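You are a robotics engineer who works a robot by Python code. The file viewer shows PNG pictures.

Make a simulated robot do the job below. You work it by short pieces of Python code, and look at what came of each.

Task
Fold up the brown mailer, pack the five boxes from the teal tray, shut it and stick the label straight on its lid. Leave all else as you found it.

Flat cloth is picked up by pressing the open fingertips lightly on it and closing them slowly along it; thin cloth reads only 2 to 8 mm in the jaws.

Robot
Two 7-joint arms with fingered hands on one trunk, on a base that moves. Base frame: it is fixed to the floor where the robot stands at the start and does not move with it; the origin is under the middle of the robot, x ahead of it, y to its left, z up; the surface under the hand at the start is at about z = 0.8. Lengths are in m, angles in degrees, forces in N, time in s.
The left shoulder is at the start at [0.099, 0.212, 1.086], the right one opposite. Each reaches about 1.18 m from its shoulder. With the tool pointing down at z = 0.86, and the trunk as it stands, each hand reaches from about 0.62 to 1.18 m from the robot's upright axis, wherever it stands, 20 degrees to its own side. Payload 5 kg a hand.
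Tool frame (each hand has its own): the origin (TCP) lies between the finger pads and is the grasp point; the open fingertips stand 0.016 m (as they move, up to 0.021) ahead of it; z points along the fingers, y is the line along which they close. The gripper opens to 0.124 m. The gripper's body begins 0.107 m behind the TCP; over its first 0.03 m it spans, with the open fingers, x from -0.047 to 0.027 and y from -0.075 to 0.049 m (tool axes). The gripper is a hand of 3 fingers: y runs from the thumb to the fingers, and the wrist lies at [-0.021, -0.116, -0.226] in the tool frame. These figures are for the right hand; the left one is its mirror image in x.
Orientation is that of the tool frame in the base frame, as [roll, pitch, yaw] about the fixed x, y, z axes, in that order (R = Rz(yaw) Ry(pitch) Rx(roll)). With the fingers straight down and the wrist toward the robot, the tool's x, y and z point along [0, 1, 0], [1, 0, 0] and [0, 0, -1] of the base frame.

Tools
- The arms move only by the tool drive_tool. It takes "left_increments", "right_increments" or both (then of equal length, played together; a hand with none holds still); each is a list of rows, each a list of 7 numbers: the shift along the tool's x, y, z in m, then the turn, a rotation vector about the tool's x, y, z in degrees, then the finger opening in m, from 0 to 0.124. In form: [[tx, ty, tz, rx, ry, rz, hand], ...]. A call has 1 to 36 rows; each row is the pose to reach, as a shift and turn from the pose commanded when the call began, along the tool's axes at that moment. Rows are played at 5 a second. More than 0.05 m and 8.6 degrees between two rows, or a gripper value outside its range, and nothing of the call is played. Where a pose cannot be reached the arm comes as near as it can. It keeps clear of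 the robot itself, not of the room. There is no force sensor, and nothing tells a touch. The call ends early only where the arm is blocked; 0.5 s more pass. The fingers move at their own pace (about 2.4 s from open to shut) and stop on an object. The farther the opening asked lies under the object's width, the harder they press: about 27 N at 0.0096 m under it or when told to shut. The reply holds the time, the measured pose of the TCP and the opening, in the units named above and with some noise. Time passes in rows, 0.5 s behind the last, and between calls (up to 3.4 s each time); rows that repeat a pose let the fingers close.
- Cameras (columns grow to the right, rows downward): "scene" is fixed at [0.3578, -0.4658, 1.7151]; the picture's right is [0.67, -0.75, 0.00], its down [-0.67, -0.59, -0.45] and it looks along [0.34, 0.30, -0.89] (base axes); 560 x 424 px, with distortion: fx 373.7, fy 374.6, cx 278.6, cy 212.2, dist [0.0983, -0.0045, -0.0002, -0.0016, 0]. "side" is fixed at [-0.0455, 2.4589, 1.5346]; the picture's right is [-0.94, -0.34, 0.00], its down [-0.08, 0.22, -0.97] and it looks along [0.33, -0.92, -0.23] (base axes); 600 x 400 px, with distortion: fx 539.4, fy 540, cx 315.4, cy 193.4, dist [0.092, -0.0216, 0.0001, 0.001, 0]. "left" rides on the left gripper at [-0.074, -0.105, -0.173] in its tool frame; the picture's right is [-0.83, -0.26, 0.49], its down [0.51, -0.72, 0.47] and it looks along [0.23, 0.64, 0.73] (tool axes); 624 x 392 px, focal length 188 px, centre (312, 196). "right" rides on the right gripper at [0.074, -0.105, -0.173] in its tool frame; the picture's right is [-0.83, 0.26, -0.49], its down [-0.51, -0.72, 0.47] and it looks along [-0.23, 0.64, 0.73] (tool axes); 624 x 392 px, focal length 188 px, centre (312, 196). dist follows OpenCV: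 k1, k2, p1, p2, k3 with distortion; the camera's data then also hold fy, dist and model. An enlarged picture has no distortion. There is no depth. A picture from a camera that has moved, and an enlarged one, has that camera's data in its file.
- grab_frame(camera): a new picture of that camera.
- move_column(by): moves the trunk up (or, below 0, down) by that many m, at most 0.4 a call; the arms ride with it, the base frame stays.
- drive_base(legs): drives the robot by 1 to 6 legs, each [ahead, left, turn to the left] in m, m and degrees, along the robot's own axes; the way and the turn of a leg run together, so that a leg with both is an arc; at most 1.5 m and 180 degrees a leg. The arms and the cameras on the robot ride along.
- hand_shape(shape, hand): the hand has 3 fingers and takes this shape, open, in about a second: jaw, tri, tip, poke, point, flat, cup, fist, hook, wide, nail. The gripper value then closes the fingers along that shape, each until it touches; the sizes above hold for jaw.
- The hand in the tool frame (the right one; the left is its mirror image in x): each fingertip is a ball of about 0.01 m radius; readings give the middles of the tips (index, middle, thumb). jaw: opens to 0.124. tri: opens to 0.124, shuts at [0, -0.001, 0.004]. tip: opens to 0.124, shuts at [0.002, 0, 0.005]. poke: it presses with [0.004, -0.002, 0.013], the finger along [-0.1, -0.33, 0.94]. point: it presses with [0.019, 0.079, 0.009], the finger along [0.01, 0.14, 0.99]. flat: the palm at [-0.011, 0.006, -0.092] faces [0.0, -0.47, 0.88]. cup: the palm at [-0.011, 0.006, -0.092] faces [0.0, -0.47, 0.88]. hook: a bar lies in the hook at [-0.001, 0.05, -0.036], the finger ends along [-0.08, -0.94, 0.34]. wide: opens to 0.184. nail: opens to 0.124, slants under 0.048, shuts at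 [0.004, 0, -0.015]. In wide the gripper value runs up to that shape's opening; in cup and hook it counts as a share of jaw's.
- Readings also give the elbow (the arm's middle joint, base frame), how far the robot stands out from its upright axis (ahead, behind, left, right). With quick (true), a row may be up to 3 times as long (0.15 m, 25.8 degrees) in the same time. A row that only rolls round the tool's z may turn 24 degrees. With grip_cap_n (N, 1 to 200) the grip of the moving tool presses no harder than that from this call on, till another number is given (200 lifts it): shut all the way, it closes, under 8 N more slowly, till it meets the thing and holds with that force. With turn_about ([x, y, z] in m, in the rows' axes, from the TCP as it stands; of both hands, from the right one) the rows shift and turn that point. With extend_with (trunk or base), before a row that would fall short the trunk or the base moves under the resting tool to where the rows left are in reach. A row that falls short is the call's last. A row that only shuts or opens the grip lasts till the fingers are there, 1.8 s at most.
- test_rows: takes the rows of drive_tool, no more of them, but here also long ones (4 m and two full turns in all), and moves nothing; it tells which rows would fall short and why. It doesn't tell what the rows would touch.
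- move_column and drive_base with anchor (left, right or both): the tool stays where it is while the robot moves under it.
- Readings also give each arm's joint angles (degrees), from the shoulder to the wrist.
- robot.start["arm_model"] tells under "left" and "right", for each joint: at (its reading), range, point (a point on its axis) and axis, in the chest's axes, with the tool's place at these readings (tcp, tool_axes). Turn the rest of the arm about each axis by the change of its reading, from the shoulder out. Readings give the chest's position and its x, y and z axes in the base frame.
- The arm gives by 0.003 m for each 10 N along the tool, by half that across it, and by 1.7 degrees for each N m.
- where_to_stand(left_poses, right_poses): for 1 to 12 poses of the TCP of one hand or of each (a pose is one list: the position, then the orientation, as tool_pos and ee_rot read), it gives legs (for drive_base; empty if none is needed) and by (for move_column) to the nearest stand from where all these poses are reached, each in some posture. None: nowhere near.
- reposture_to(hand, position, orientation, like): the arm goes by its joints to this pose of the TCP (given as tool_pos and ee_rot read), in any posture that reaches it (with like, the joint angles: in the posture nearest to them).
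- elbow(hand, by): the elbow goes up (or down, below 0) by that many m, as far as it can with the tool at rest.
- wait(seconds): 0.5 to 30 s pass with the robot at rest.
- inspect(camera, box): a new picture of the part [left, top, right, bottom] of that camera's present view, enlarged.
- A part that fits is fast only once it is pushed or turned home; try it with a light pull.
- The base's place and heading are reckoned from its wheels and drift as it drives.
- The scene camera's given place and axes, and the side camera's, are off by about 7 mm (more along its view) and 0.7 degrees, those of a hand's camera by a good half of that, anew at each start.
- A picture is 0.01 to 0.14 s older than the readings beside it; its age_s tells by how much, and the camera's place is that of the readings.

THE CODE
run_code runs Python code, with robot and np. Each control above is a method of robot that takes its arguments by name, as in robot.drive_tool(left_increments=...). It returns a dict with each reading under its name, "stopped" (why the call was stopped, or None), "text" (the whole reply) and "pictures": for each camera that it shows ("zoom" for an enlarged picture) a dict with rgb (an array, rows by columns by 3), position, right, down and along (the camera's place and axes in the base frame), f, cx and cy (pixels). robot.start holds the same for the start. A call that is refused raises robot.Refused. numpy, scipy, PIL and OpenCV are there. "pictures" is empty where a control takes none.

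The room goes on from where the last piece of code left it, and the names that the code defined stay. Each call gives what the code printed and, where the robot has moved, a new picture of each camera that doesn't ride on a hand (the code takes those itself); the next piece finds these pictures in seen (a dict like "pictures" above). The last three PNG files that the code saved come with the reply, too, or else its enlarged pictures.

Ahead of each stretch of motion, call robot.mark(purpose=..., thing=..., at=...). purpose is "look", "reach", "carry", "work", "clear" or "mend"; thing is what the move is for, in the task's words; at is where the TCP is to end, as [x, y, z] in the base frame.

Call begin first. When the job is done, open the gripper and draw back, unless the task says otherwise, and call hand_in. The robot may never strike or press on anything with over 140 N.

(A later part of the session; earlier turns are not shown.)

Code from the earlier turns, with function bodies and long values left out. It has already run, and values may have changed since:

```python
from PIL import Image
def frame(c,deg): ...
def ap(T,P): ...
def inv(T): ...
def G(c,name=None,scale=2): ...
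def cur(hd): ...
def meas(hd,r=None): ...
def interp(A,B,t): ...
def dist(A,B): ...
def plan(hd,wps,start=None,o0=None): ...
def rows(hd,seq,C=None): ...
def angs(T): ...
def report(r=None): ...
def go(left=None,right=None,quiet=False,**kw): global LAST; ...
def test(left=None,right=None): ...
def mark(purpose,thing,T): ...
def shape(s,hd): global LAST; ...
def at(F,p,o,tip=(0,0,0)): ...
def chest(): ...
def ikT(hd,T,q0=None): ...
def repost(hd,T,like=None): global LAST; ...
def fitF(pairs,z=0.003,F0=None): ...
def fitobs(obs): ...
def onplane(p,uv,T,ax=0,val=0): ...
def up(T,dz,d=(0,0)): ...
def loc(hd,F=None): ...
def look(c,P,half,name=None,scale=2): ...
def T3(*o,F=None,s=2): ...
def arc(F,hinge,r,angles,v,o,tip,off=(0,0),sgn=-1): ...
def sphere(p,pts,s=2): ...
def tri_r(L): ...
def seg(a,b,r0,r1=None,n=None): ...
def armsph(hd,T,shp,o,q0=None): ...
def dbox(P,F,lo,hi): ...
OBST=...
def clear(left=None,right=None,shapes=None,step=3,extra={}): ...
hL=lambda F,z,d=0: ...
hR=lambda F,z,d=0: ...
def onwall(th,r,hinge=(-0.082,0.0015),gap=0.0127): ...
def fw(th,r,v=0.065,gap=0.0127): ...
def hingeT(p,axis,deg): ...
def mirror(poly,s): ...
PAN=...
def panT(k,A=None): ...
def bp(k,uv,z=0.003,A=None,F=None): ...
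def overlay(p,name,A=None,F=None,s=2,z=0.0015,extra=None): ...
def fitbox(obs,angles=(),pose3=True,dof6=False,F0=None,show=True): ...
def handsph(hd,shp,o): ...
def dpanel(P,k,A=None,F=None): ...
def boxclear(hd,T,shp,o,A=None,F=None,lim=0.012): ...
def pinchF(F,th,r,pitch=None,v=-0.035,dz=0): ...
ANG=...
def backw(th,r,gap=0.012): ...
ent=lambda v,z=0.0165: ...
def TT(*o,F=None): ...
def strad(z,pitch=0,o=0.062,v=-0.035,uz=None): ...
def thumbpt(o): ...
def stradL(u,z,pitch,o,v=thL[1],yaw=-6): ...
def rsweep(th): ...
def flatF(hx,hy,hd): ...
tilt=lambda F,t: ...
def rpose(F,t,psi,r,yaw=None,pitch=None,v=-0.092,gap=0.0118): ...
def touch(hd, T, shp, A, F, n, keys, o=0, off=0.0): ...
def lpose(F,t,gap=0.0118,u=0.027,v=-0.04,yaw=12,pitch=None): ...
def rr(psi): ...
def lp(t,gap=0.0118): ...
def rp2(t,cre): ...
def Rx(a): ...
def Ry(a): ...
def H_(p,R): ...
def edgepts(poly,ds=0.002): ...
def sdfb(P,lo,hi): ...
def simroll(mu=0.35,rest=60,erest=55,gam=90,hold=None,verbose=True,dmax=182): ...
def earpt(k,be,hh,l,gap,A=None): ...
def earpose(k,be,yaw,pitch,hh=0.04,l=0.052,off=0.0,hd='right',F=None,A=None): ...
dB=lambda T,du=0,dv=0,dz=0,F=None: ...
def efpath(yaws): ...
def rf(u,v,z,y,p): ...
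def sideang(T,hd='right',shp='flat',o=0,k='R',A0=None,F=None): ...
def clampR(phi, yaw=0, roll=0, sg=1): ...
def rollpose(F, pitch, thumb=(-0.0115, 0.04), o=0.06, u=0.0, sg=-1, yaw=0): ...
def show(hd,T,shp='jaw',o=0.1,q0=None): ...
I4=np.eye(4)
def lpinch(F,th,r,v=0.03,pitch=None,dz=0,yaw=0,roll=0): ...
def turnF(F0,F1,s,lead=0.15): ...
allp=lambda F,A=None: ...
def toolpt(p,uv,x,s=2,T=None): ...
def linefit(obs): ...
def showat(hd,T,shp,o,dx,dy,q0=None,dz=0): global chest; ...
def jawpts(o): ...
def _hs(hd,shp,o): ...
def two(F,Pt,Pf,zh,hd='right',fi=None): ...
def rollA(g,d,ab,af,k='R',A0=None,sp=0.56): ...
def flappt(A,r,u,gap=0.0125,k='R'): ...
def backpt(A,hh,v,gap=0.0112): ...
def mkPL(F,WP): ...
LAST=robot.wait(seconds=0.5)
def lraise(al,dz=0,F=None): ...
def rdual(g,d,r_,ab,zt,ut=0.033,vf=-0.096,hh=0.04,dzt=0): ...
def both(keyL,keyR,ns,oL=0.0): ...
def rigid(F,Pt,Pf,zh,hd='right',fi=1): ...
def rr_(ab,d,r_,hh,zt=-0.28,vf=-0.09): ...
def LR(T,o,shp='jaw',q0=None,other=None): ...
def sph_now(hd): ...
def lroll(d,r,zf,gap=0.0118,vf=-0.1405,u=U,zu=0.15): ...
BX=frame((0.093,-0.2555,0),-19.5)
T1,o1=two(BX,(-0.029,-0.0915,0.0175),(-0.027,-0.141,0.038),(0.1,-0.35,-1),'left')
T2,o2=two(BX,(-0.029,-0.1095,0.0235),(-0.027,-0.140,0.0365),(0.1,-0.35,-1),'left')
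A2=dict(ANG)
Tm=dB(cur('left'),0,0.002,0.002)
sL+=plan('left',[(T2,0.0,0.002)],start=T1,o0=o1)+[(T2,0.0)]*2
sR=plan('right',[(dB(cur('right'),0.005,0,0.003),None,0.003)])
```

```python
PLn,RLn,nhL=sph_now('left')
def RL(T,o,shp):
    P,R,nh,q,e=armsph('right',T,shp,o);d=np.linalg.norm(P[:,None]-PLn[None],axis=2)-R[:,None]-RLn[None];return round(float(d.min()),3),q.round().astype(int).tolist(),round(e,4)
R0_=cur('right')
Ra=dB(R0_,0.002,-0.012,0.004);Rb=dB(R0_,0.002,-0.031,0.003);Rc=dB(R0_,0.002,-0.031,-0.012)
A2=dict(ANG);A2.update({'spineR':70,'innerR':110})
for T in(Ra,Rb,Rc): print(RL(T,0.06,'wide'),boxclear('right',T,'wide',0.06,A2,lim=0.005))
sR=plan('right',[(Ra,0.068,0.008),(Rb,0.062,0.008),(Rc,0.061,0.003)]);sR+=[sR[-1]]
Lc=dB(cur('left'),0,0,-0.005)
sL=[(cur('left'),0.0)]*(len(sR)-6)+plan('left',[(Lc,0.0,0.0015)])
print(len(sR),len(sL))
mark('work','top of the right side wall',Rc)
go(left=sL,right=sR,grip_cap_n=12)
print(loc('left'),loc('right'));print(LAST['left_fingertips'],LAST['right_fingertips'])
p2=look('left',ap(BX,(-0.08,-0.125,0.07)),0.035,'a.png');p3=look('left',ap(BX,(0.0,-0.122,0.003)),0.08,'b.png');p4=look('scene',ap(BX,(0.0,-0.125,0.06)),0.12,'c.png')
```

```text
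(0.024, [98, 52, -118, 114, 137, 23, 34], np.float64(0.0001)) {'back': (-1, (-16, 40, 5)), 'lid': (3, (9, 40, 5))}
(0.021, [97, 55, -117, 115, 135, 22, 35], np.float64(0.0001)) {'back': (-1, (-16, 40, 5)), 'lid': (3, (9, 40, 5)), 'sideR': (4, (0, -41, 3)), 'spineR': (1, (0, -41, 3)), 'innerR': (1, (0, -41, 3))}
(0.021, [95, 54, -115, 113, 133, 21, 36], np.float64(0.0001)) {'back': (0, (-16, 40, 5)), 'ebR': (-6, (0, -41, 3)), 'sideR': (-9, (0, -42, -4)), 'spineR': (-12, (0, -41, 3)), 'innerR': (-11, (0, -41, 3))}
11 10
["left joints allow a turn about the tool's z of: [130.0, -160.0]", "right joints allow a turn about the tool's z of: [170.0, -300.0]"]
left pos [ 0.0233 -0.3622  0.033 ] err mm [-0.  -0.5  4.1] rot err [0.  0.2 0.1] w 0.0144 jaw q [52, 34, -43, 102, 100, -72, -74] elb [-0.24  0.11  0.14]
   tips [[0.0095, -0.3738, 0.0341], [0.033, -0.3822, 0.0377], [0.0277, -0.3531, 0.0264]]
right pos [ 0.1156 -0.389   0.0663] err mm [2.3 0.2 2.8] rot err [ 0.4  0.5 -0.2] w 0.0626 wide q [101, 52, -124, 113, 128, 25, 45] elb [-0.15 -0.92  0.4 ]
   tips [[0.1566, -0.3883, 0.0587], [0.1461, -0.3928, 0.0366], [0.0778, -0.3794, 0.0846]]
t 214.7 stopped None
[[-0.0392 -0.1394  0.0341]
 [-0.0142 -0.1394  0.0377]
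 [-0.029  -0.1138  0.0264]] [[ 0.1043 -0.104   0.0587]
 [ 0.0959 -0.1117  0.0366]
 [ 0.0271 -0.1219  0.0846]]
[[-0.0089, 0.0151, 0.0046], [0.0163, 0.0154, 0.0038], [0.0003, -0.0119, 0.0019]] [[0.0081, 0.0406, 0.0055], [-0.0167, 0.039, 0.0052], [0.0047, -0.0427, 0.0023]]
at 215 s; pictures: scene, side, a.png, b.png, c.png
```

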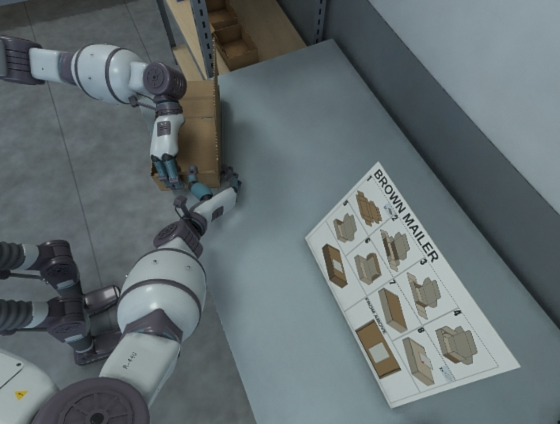

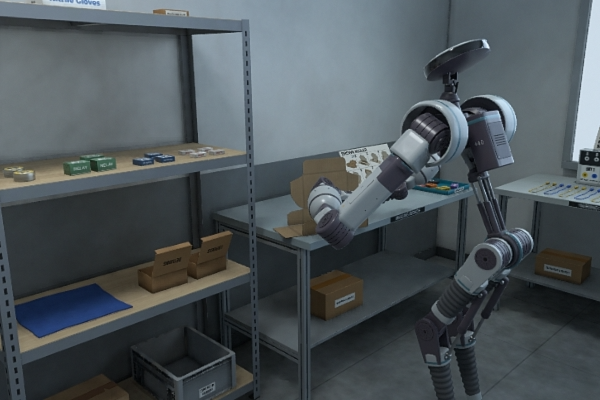

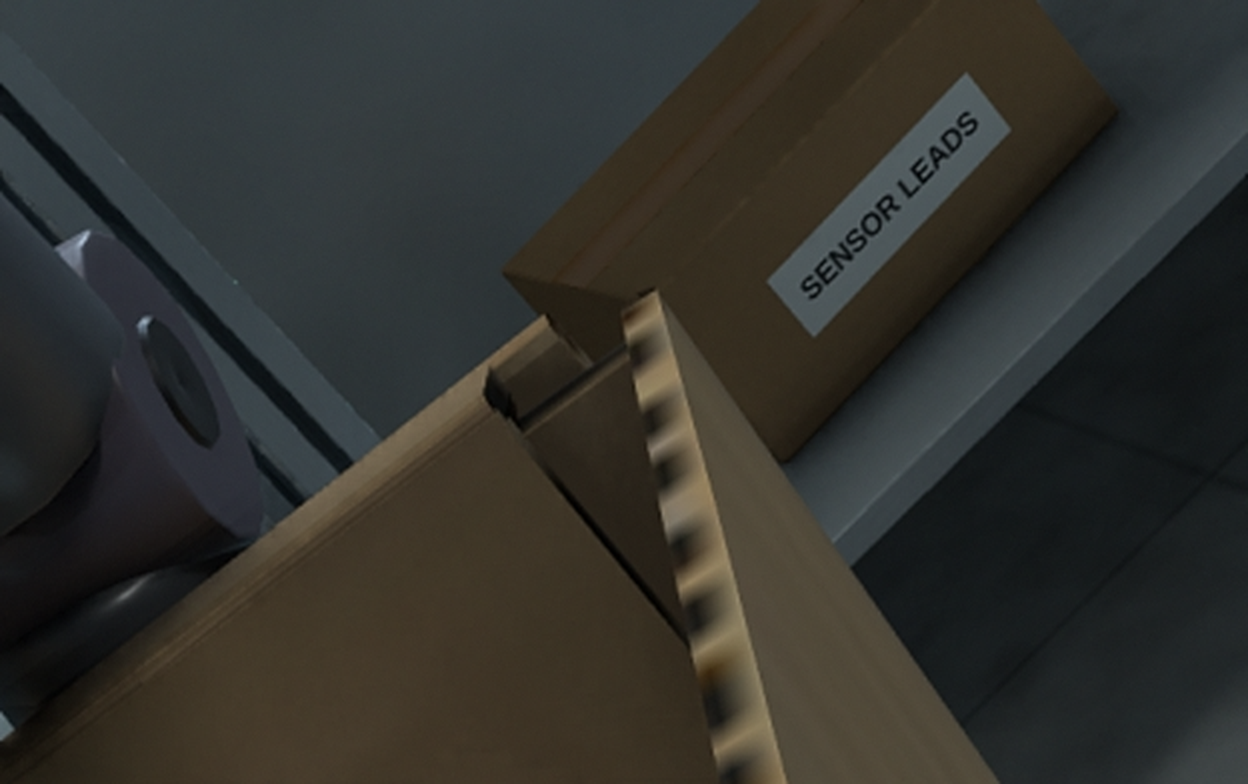

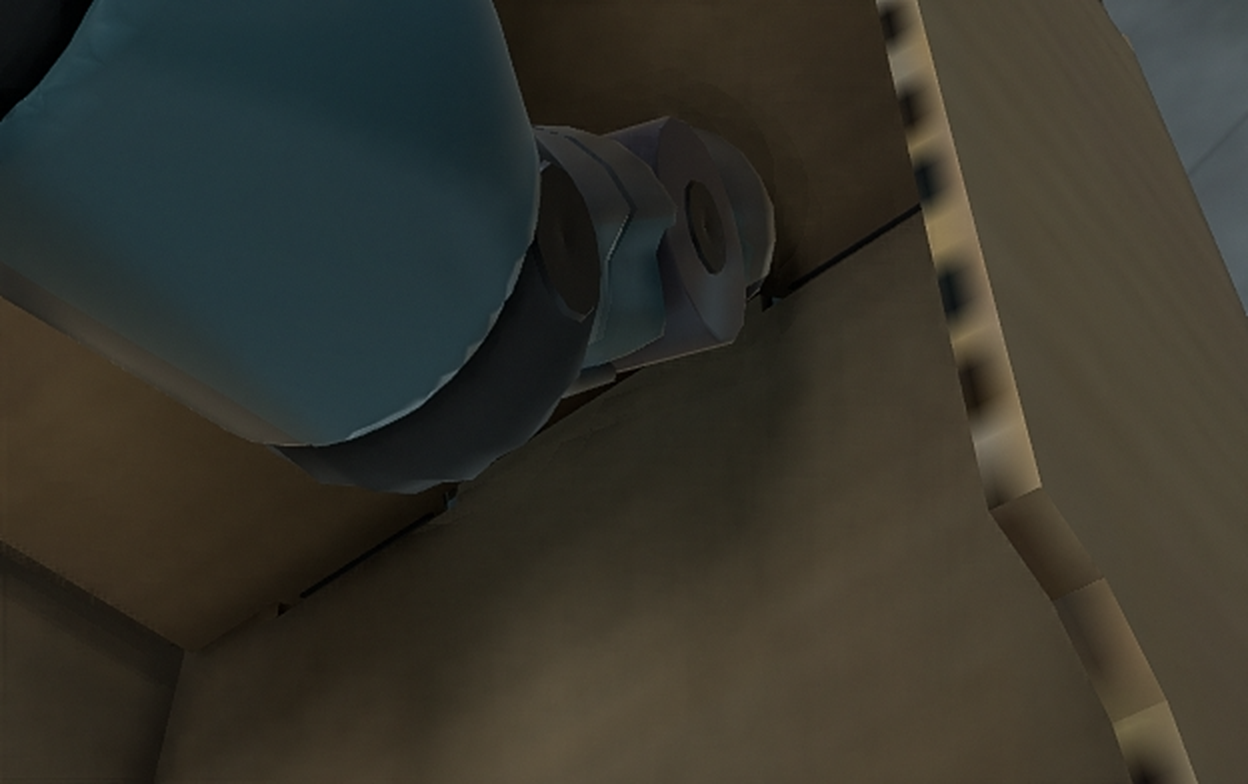

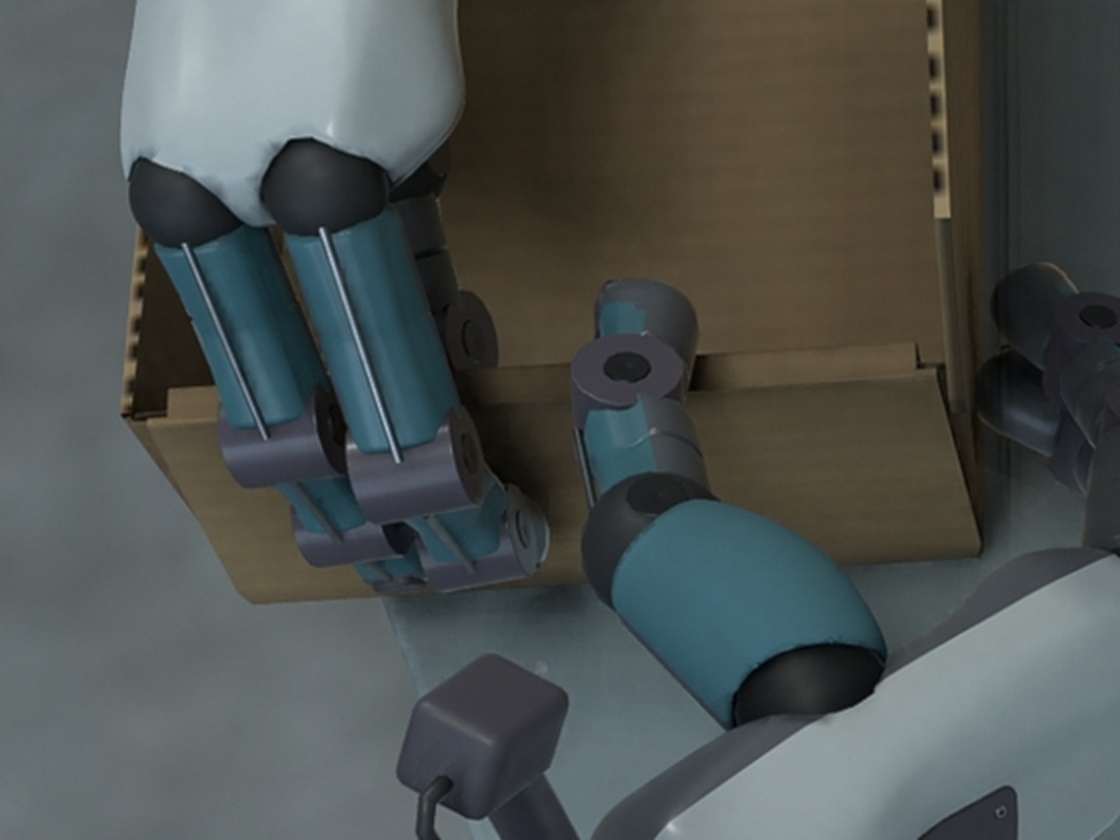

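```python
p3=look('left',ap(BX,(0.05,-0.122,0.003)),0.036,'b.png');p5=look('left',ap(BX,(-0.04,-0.122,0.003)),0.036,'a.png')
def bright(p,name,g=2.2):
    im=np.clip((p['rgb']/255.)*g,0,1);Image.fromarray((im*255).astype('uint8')).resize((p['rgb'].shape[1]*2,p['rgb'].shape[0]*2),Image.LANCZOS).save(name)
bright(p3,'b.png',3);bright(p5,'a.png',3)
print(LAST['text'][-700:])
```

```text
l_pos: [0.6628, 0.0393, 0.8661]
right_ee_rot: [-122.9, -66.1, 1.4]
right_width: 0.0626
right_shape: wide
right_fingertips: [[0.0081, 0.0406, 0.0055], [-0.0167, 0.039, 0.0052], [0.0047, -0.0427, 0.0023]]
right_joint angles: [101.2, 51.9, -123.7, 113.0, 128.4, 24.7, 44.6]
right_elbow: [0.1992, -0.3328, 1.2036]
left joints allow a turn about the tool's z of: [130.0, -160.0]
right joints allow a turn about the tool's z of: [170.0, -300.0]
trunk travel left (down, up): [-0.475, 0.089]
robot x, y, heading: [0.0959, 0.3429, -24.6]
stands out: [0.711, 0.26, 0.553, 0.663]
chest position: [0.1344, 0.323, 1.2933]
chest axes: [[0.8388, -0.3834, -0.3865], [0.4157, 0.9095, 0.0], [0.3515, -0.1607, 0.9223]]
at 215 s; pictures: b.png, a.png
```

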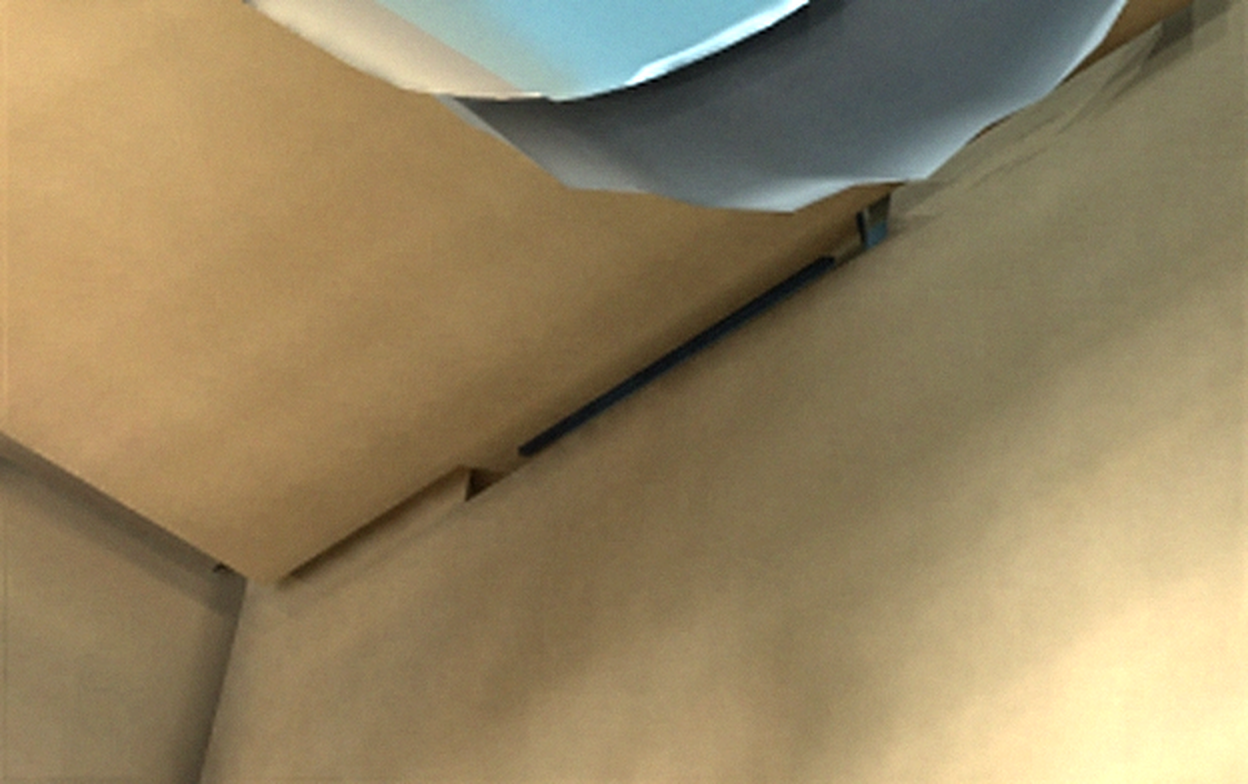

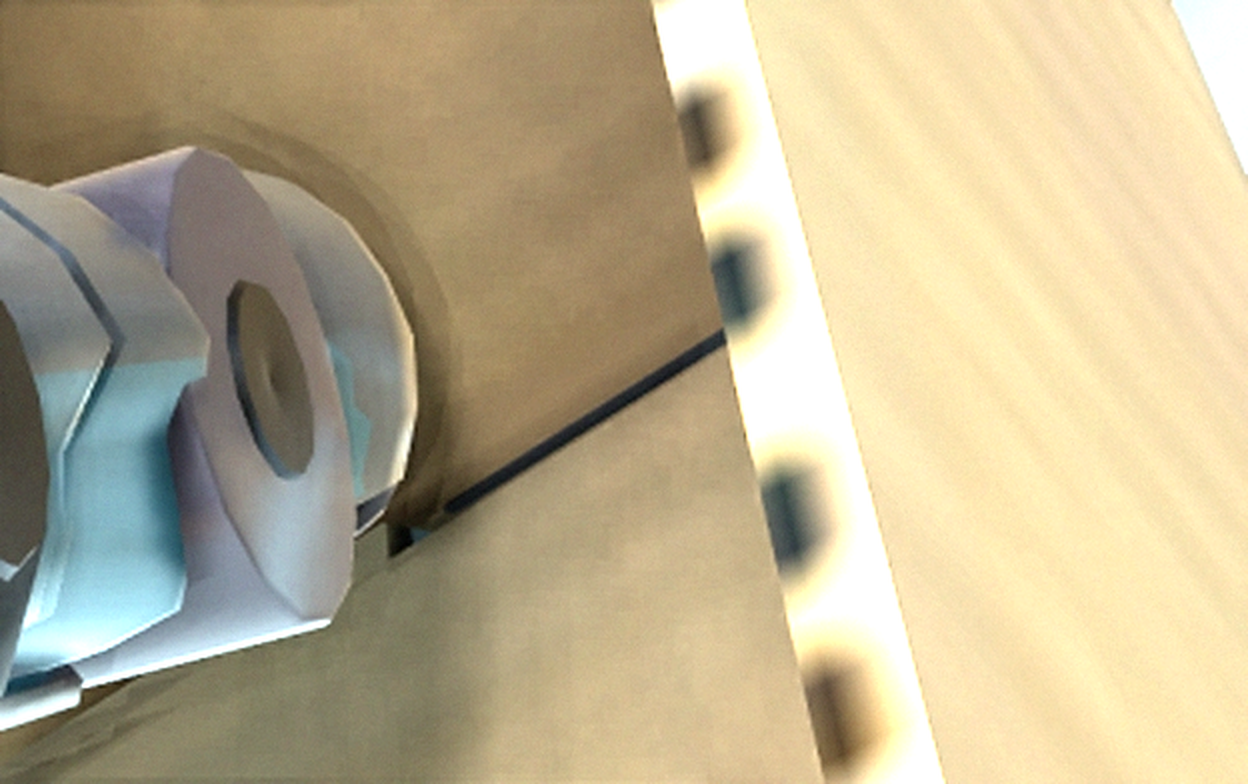

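```python
Rd=dB(cur('right'),0.001,0.0,-0.009);Ld=dB(cur('left'),0,0,-0.004)
go(left=plan('left',[(Ld,0.0,0.0015)]),right=plan('right',[(Rd,None,0.003)]),grip_cap_n=200)
print(loc('left'),loc('right'));print(LAST['left_fingertips'],LAST['right_fingertips'])
p3=look('left',ap(BX,(0.05,-0.122,0.003)),0.036);p5=look('left',ap(BX,(-0.04,-0.122,0.003)),0.036);p2=look('left',ap(BX,(-0.08,-0.125,0.07)),0.035,'c.png')
bright(p3,'b.png',3);bright(p5,'a.png',3)
```

```text
["left joints allow a turn about the tool's z of: [130.0, -160.0]", "right joints allow a turn about the tool's z of: [170.0, -300.0]"]
left pos [ 0.0231 -0.3602  0.0324] err mm [-0.2  1.5  7.5] rot err [ 0.  -0.2  0.2] w 0.0133 jaw q [51, 34, -43, 102, 100, -72, -75] elb [-0.24  0.1   0.14]
   tips [[0.0102, -0.372, 0.0339], [0.0313, -0.3794, 0.0369], [0.0265, -0.3524, 0.0277]]
right pos [ 0.1159 -0.3888  0.0647] err mm [ 1.7  0.7 10.2] rot err [ 0.8  1.5 -0.2] w 0.0647 wide q [100, 52, -123, 112, 128, 24, 46] elb [-0.15 -0.92  0.4 ]
   tips [[0.1569, -0.3881, 0.0564], [0.1467, -0.3939, 0.0353], [0.077, -0.3763, 0.0854]]
t 216.2 stopped None
[[-0.0391 -0.1375  0.0339]
 [-0.0168 -0.1374  0.0369]
 [-0.0303 -0.1135  0.0277]] [[ 0.1045 -0.1037  0.0564]
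 [ 0.0968 -0.1126  0.0353]
 [ 0.0253 -0.1192  0.0854]]
[[-0.0079, 0.0151, 0.0042], [0.0146, 0.0151, 0.0038], [0.0001, -0.0097, 0.0008]] [[0.0081, 0.0406, 0.0055], [-0.016, 0.0396, 0.0036], [0.0062, -0.0451, 0.0049]]
at 216 s; pictures: scene, side, c.png, b.png, a.png
```

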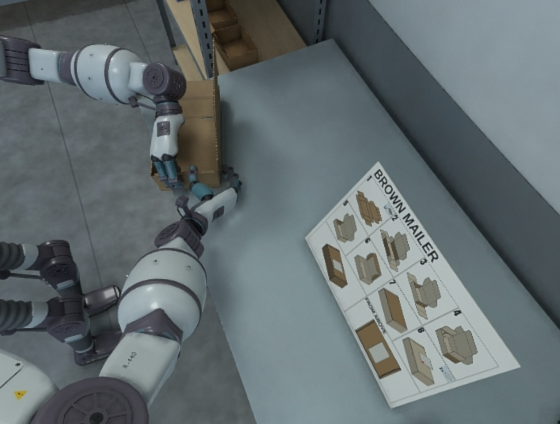

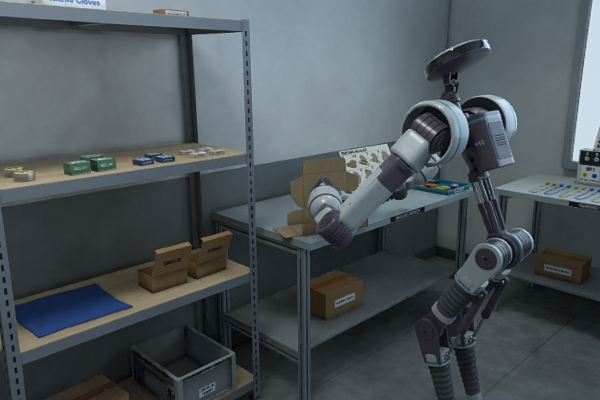

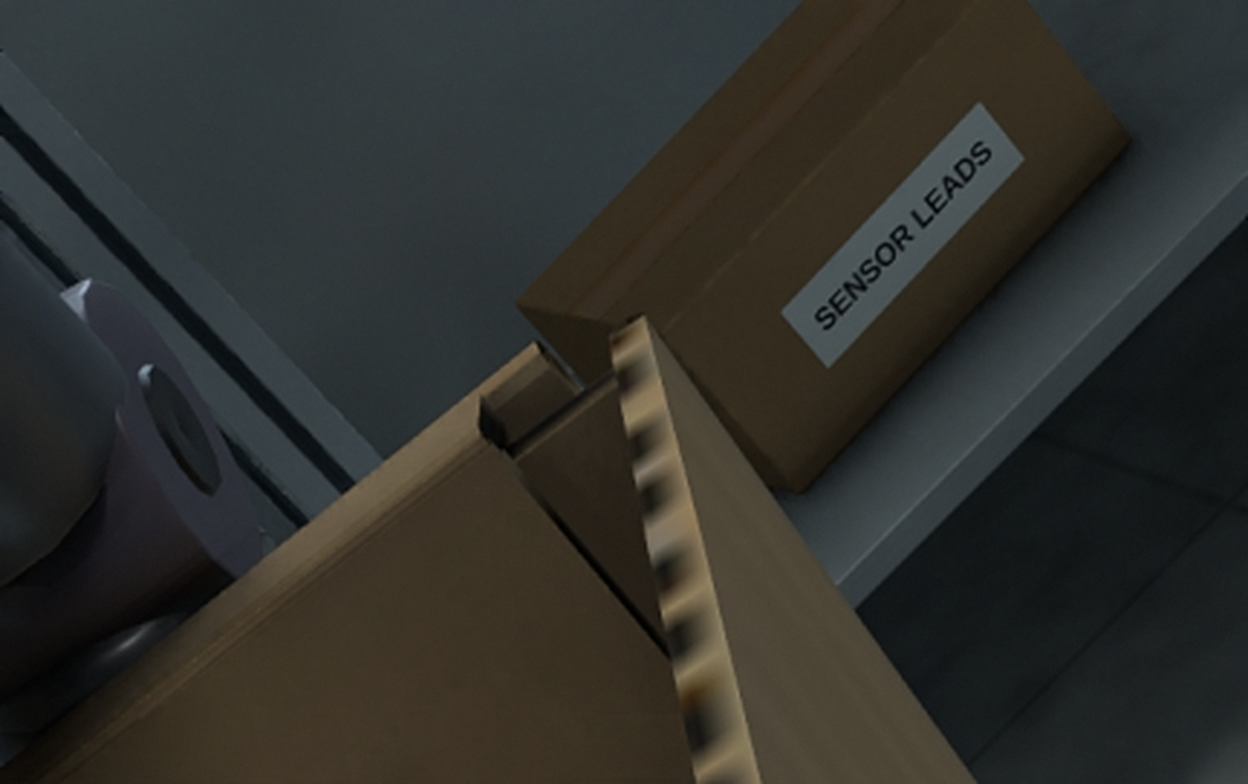

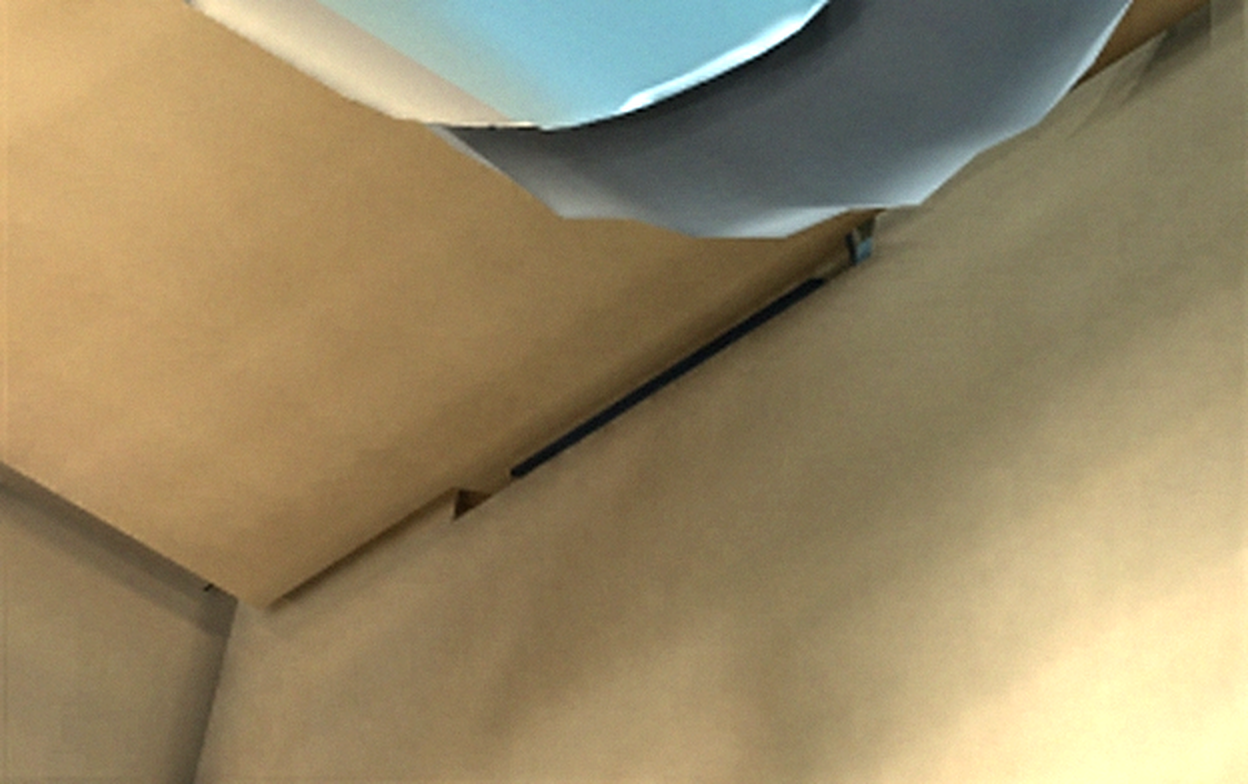

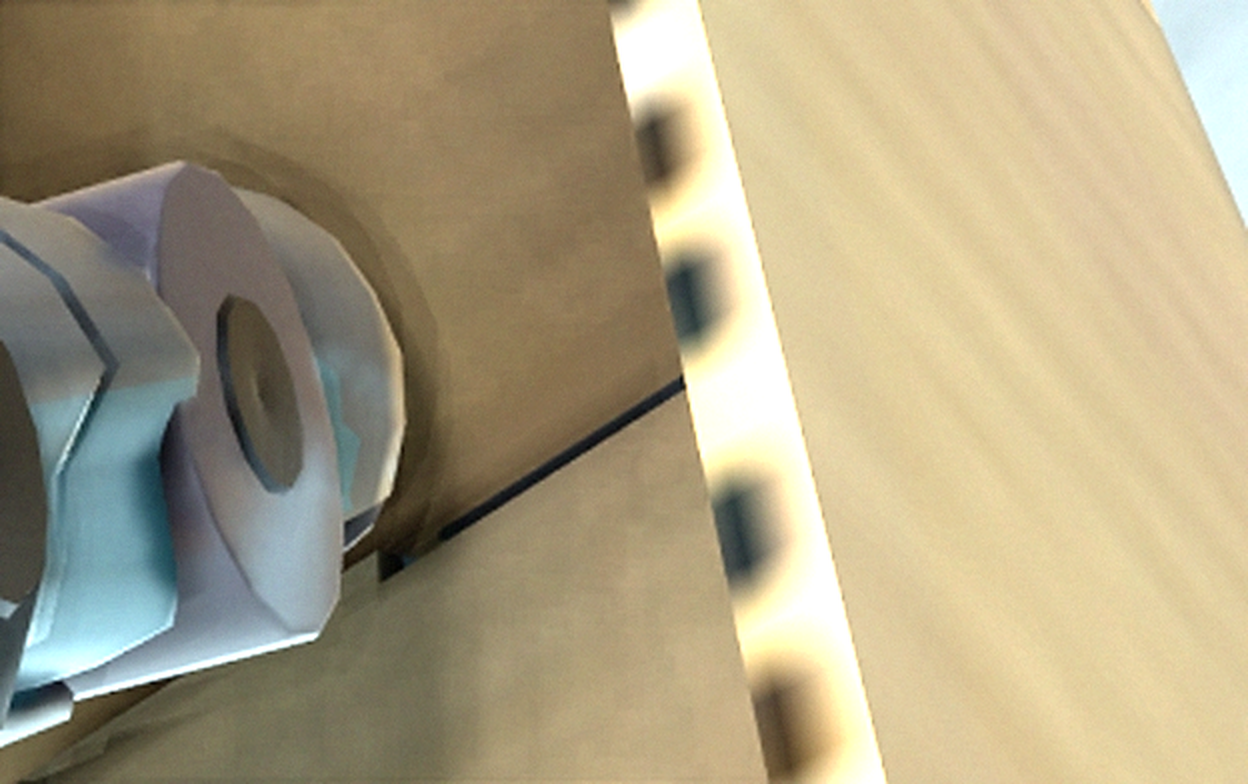

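```python
ANG.update({'sideR':90,'spineR':90,'innerR':90,'front':86,'back':85})
BXt=frame((0.16,-0.175,0),30)
Lg=dB(meas('left'),0,0,0.0015);Lg[:3,:3]=cur('left')[:3,:3];rel=inv(BX)@Lg
Pv=ap(BX,(0,0.10,0))
def rotabout(F,P,deg): return hingeT(P,(0,0,1),deg)@F
Fs=[rotabout(BX,Pv,a) for a in(10,20,30)]
Fs+=[interp(Fs[-1],BXt,s) for s in(0.5,1)]
Fs[2]=interp(Fs[2],interp(Fs[1],Fs[3],0.5),0.4)
R0_=cur('right')
Ra=dB(R0_,0.004,-0.004,0.022);Rb=dB(R0_,0.006,-0.07,0.045)
Rw=at(I4,(0.04,-0.50,0.16),(85,25,0))
sR=plan('right',[(Ra,0.075,0.008),(Rb,0.09,0.02),(Rw,0.1,0.025,8)])
sL=plan('left',[(Lg,0.0,0.003)]);sL+=[sL[-1]]*(9-len(sL))
sL+=plan('left',[(F@rel,0.0,0.014,3.2) for F in Fs],start=Lg)
print(len(sL),len(sR));clear(left=sL,right=sR);test(left=sL,right=sR)
for i,(T,o) in enumerate(sL):
    F=T@inv(rel);P=allp(F);TR_,oR=sR[min(i,len(sR)-1)];Pr,Rr,nh,q,e=armsph('right',TR_,'wide',oR)
    if i%2==0: print(i,{k:round(float(dbox(P,*ob_).min()),3) for k,ob_ in OBST.items() if dbox(P,*ob_).min()<0.1},round(min((dpanel(Pr,k,None,F)-Rr).min() for k in PAN),3))
```

```text
27 23
clear: {('left', 'table(arm)'): (0.076, 0), ('left', 'table(hand)'): (0.007, 0), ('right', 'table(arm)'): (0.074, 0), ('right', 'table(hand)'): (0.018, 0), 'LR': (0.021, 3)} ik err 0.0001 {'left': [49, 36, -38, 102, 70, -42, -36], 'right': [93, 69, -89, 115, -44, 38, 106]}
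left_increments 27 every row is in reach
left fingertips at the last pose, as now bent (base frame): [[0.767, 0.075, 0.835], [0.789, 0.077, 0.838], [0.773, 0.1, 0.829]]
right_increments 23 every row is in reach
right fingertips at the last pose, as now bent (base frame): [[0.56, 0.008, 0.972], [0.581, -0.005, 0.973], [0.524, -0.061, 0.937]]
0 {'post': 0.07} -0.008
2 {'post': 0.069} 0.004
4 {'post': 0.068} 0.019
6 {'post': 0.068} 0.028
8 {'post': 0.068} 0.017
10 {'post': 0.062} 0.002
12 {'post': 0.06} 0.03
14 {'post': 0.061} 0.067
16 {'post': 0.07} 0.089
18 {'post': 0.086} 0.095
20 {} 0.113
22 {'post': 0.096} 0.137
24 {'post': 0.093, 'shelf': 0.099} 0.155
26 {'post': 0.097} 0.17
at 216 s; pictures: scene, side
```

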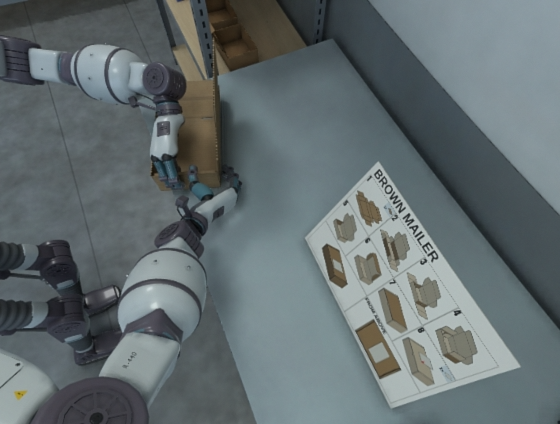

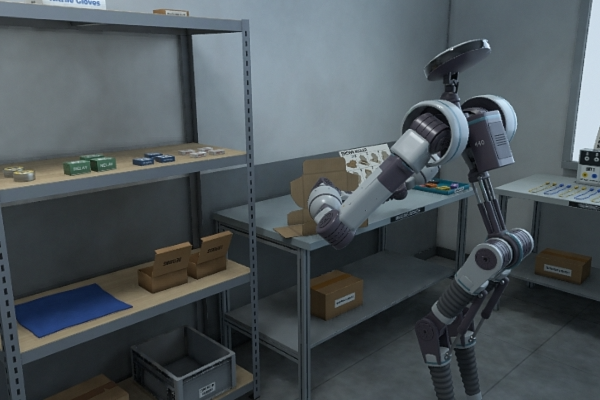

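```python
print(robot.start['arm_model']['right']['range'])
Fq=BXt
def st(hd,T,o=0.08,seeds=None):
    for s in seeds or [None]:
        print('   ',show(hd,T,'jaw',o,None if s is None else np.array(s,float)))
print('R wait');st('right',Rw,0.1,[None,[60,30,-60,110,100,60,0],[60,30,-60,110,-80,-60,-150]])
for nm,(Pt,Pf) in {'stand':((0,-0.03,0.014),(0,0.06,0.014)),'hook':((0,0.055,0.014),(0,0.172,0.04)),'hook2':((0,0.055,0.014),(0,0.13,0.04))}.items():
    T,o=two(Fq,Pt,Pf,(0.1,0.1,-1),'right');print(nm,round(o,3),boxclear('right',T,'jaw',o,None,Fq,0.03));st('right',T,o,[None,[60,30,-60,110,100,60,0],[60,30,-60,110,-80,-60,-150]])
for nm,T in {'ear':at(Fq,(0,0.17,0.04),(0,0,-55)),'ear2':at(Fq,(0,0.11,0.04),(0,0,-55)),'under0':at(Fq,(0,0.25,-0.02),(0,0,-80)),'under90':at(Fq,(0,0.25,-0.02),(-90,75,0)),'under90b':at(Fq,(0,0.25,-0.02),(-90,60,0)),'up65':at(Fq,(0,0.19,0.11),(-90,65,0)),'roll70':at(Fq,(0,0.14,0.09),(-90,70,0)),'roll20':at(Fq,(0,0.11,0.07),(-90,20,0)),'roll-20':at(Fq,(0,0.125,0.03),(-90,-20,0))}.items():
    print(nm);st('left',T,0.06,[[49,36,-38,102,70,-42,-36],[40,30,-30,100,0,-40,40]])
```

```text
[[-66.0, 170.0], [-23.0, 147.0], [-147.0, 147.0], [2.0, 144.0], [-164.0, 164.0], [-115.0, 115.0], [-172.0, 172.0]]
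R wait
    [127, 64, -130, 115, -15, 31, 83] e0.000 {}
    [114, 67, -114, 115, -29, 33, 95] e0.000 {}
    [142, 55, -146, 115, -163, -31, -122] e0.077 {}
stand 0.069 {'base': (0, (9, 45, 5))}
    [118, 3, -132, 73, -18, 39, 79] e0.000 {}
    [116, 5, -129, 73, -24, 40, 83] e0.000 {}
    [126, -7, -146, 74, -163, -39, -122] e0.058 {}
hook 0.1 {'base': (0, (0, -60, 2)), 'sideL': (26, (9, 60, 5))}
    [114, 1, -128, 73, -7, 38, 73] e0.000 {}
    [112, 2, -125, 73, -13, 39, 76] e0.000 {}
    [122, -7, -144, 73, -156, -40, -127] e0.000 {}
hook2 0.059 {'base': (0, (0, -40, 3)), 'sideL': (26, (9, 39, 5))}
    [109, 5, -123, 70, -6, 44, 67] e0.000 {}
    [107, 7, -119, 70, -13, 44, 71] e0.000 {}
    [118, -2, -141, 70, -157, -46, -130] e0.000 {}
ear
    [4, 30, 11, 119, 49, -41, 50] e0.000 {}
    [2, 46, 2, 119, 40, -29, 70] e0.000 {}
ear2
    [10, 24, 7, 119, 41, -46, 51] e0.000 {}
    [10, 38, -2, 119, 34, -36, 70] e0.000 {}
under0
    [-1, 29, 14, 100, 121, -30, -9] e0.000 {}
    [2, 64, -22, 100, 50, 26, 85] e0.000 {}
under90
    [21, 24, 20, 70, 135, -91, -103] e0.000 {}
    [24, 53, -29, 70, 4, 80, 47] e0.000 {}
under90b
    [16, 31, 16, 80, 130, -80, -99] e0.000 {}
    [28, 65, -41, 80, 7, 65, 44] e0.000 {}
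up65
    [17, 29, 17, 95, 130, -71, -86] e0.000 {}
    [28, 71, -37, 95, 14, 57, 46] e0.000 {}
roll70
    [21, 24, 15, 91, 130, -72, -90] e0.000 {}
    [31, 62, -37, 91, 10, 57, 46] e0.000 {}
roll20
    [36, 59, -23, 108, 98, -47, -48] e0.000 {}
    [63, 72, -62, 108, 117, -30, -57] e0.000 {}
roll-20
    [62, 54, -49, 106, 69, -78, -20] e0.000 {}
    [70, 57, -60, 106, 72, -72, -18] e0.000 {}
at 216 s; pictures: none, as the robot has not moved
```

```python
Ra=dB(R0_,0.005,-0.004,0.02);Rb=dB(R0_,0.0,-0.085,0.035)
Rw=at(I4,(0.03,-0.48,0.17),(100,20,0))
sR=plan('right',[(Ra,0.075,0.009),(Rb,0.09,0.025),(Rw,0.11,0.025,8)])
sL=plan('left',[(Lg,0.0,0.003)]);sL+=[sL[-1]]*(10-len(sL))
sL+=plan('left',[(F@rel,0.0,0.014,3.2) for F in Fs],start=Lg)
print([round(min((dpanel(armsph('right',sR[min(i,len(sR)-1)][0],'wide',sR[min(i,len(sR)-1)][1])[0],k,None,sL[i][0]@inv(rel))-armsph('right',sR[min(i,len(sR)-1)][0],'wide',sR[min(i,len(sR)-1)][1])[1]).min() for k in ('dustR','lid','back','sideR')),3) for i in range(2,18,2)])
clear(left=sL,right=sR);test(right=sR)
mark('carry','brown mailer',sL[-1][0])
go(left=sL,right=sR,grip_cap_n=18)
BX=meas('left')@inv(rel);BX=frame((BX[0,3],BX[1,3],0),np.degrees(np.arctan2(BX[1,0],BX[0,0])));print(BX[:3,3])
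ps=look('scene',ap(BX,(0,0.05,0.05)),0.36);overlay(ps,'a.png');pd=look('side',ap(BX,(0,0.1,0.08)),0.33);overlay(pd,'c.png')
p3=look('left',ap(BX,(0.01,-0.122,0.003)),0.09);bright(p3,'b.png',2.5)
```

```text
[np.float64(0.006), np.float64(0.025), np.float64(0.03), np.float64(0.011), np.float64(-0.004), np.float64(0.019), np.float64(0.06), np.float64(0.081)]
clear: {('left', 'table(arm)'): (0.076, 0), ('left', 'table(hand)'): (0.007, 0), ('right', 'table(arm)'): (0.075, 0), ('right', 'table(hand)'): (0.019, 0), 'LR': (0.019, 3)} ik err 0.0001 {'left': [49, 36, -38, 102, 70, -42, -36], 'right': [95, 63, -86, 112, -48, 53, 107]}
right_increments 23 every row is in reach
right fingertips at the last pose, as now bent (base frame): [[0.55, 0.033, 0.979], [0.573, 0.026, 0.98], [0.532, -0.046, 0.95]]
["left joints allow a turn about the tool's z of: [180.0, -150.0]", "right joints allow a turn about the tool's z of: [40.0, -300.0]"]
left pos [ 0.1953 -0.2953  0.0336] err mm [ 1.1  0.9 -0.3] rot err [0.1 0.3 0.1] w 0.0111 jaw q [48, 35, -35, 102, 69, -45, -36] elb [-0.27  0.12  0.13]
   tips [[0.1939, -0.3123, 0.0347], [0.2152, -0.3015, 0.0379], [0.1909, -0.2871, 0.0276]]
right pos [ 0.0302 -0.4792  0.1703] err mm [0.2 0.8 0.3] rot err [-0.1 -0.2 -0.1] w 0.106 wide q [128, 58, -126, 113, -25, 42, 88] elb [-0.19 -0.95  0.53]
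   tips [[0.0109, -0.4194, 0.1865], [0.0345, -0.4154, 0.1876], [0.0404, -0.5388, 0.1444]]
t 223.0 stopped None
[ 0.1606 -0.1741  0.    ]
at 223 s; pictures: scene, side, a.png, c.png, b.png
```

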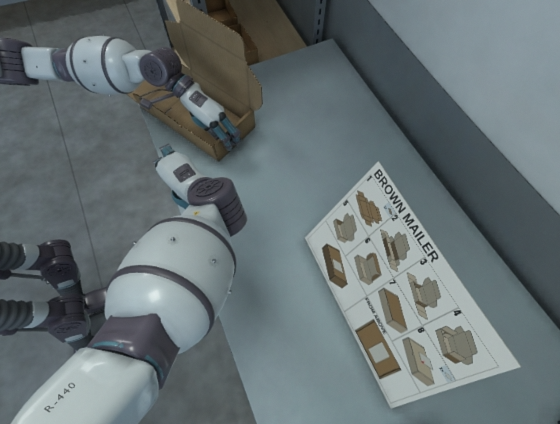

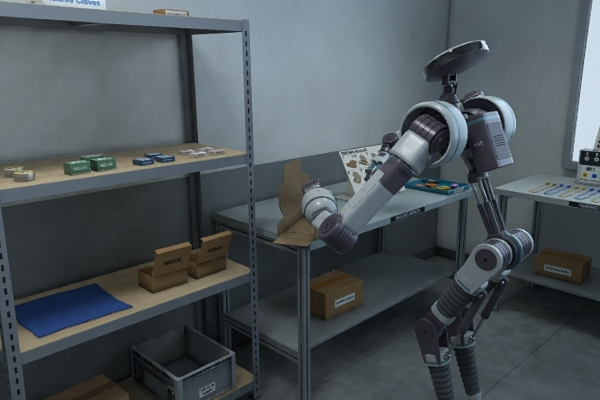

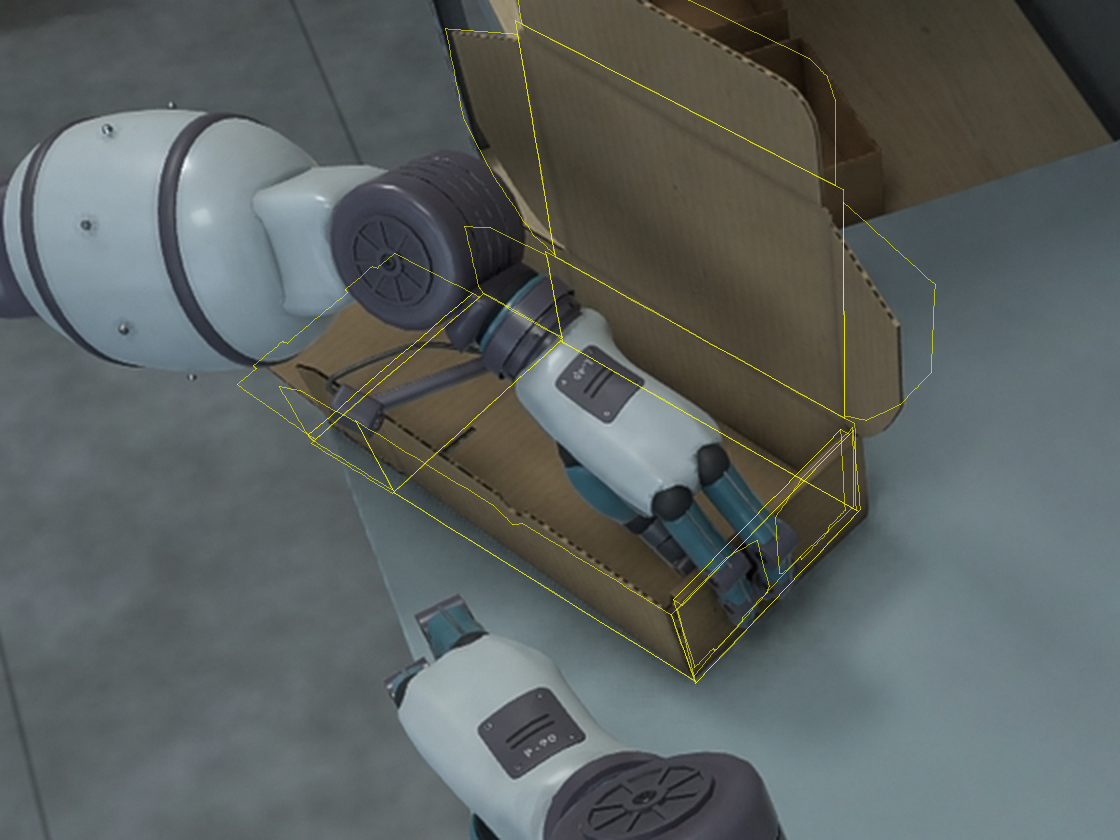

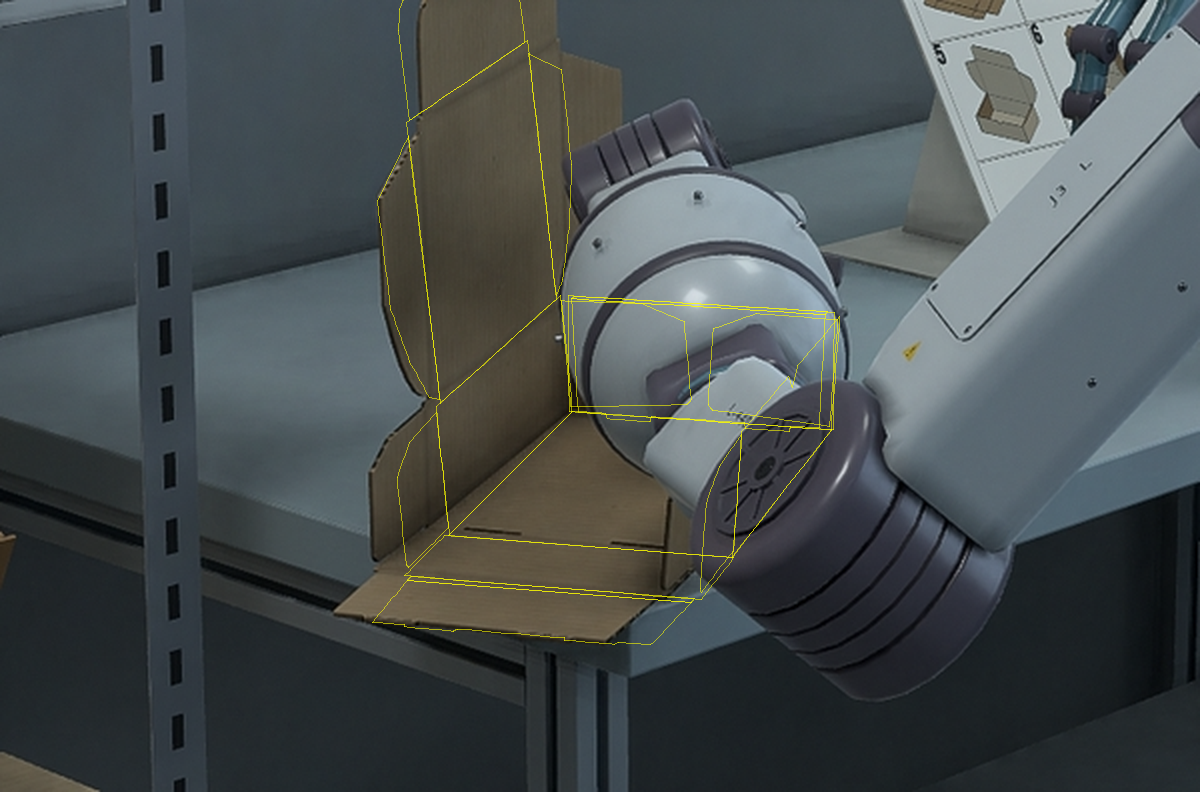

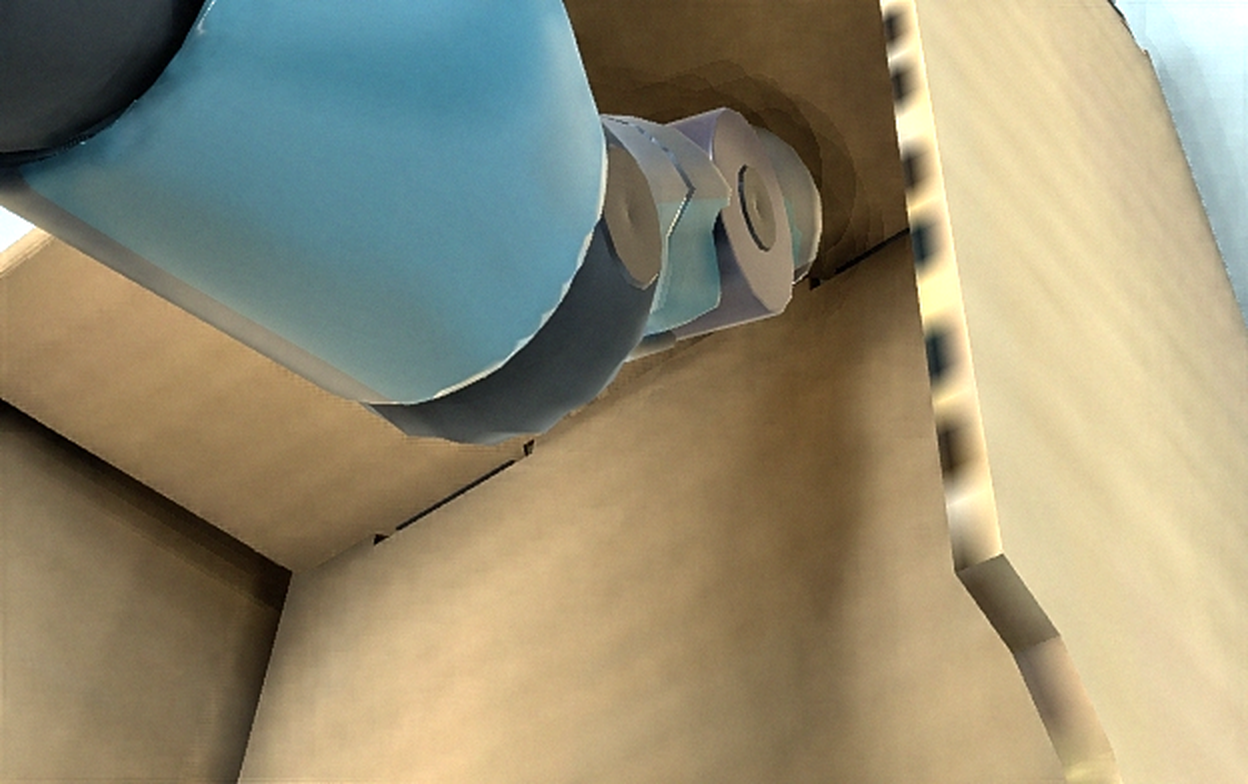

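```python
shape('jaw','right')
ps=look('scene',ap(BX,(0,0.05,0.05)),0.36);pr=G('right','b.png')
obs=[('base',(-0.083,-0.1295,0.0),ps,(696,680),2),('base',(0.083,-0.1295,0.0),ps,(868,515),2),('base',(-0.027,0.1218),ps,(475,430),2),
('innerL',(0.0755,0.279),pd,(334,613),2),('innerL',(-0.0755,0.279),pd,(611,640),2),('base',(0.06,0.1218),pd,(466,529),2),('base',(0.027,0.1218),pd,(521,534),2),('base',(-0.027,0.1218),pd,(611,543),2),
('dustL',(0.285,0.1805,0.0015),ps,(447,31),2),('tuck',(0.315,-0.113,0.0015),ps,(824,208),2),('dustR',(0.285,-0.1805,0.0015),ps,(900,325),2),('efL',(-0.136,0.202,0.0015),ps,(297,366),2)]
F,A=fitbox(obs,('back','front','dustR','dustL'))
overlay(ps,'a.png',A,F);overlay(pr,'b.png',A,F);overlay(pd,'c.png',A,F);print(loc('left',F))
```

```text
[[0.0095, 0.0702, 0.0037], [-0.0168, 0.071, 0.0045], [0.0006, -0.072, 0.0023]] 0.1159
pose [ 0.1682 -0.1709 -0.    ] [ 0.   0.  27.3] {'back': np.float64(90.0), 'front': np.float64(86.4), 'dustR': np.float64(15.2), 'dustL': np.float64(1.9)} res mm [0.8 1.5 1.7 0.9 1.5 0.5 0.1 1.2 1.4 0.8 0.8 0.3]
[[-0.0421 -0.1374  0.0346]
 [-0.0182 -0.1376  0.0378]
 [-0.0332 -0.1136  0.0275]]
at 225 s; pictures: scene, side, a.png, b.png, c.png
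```

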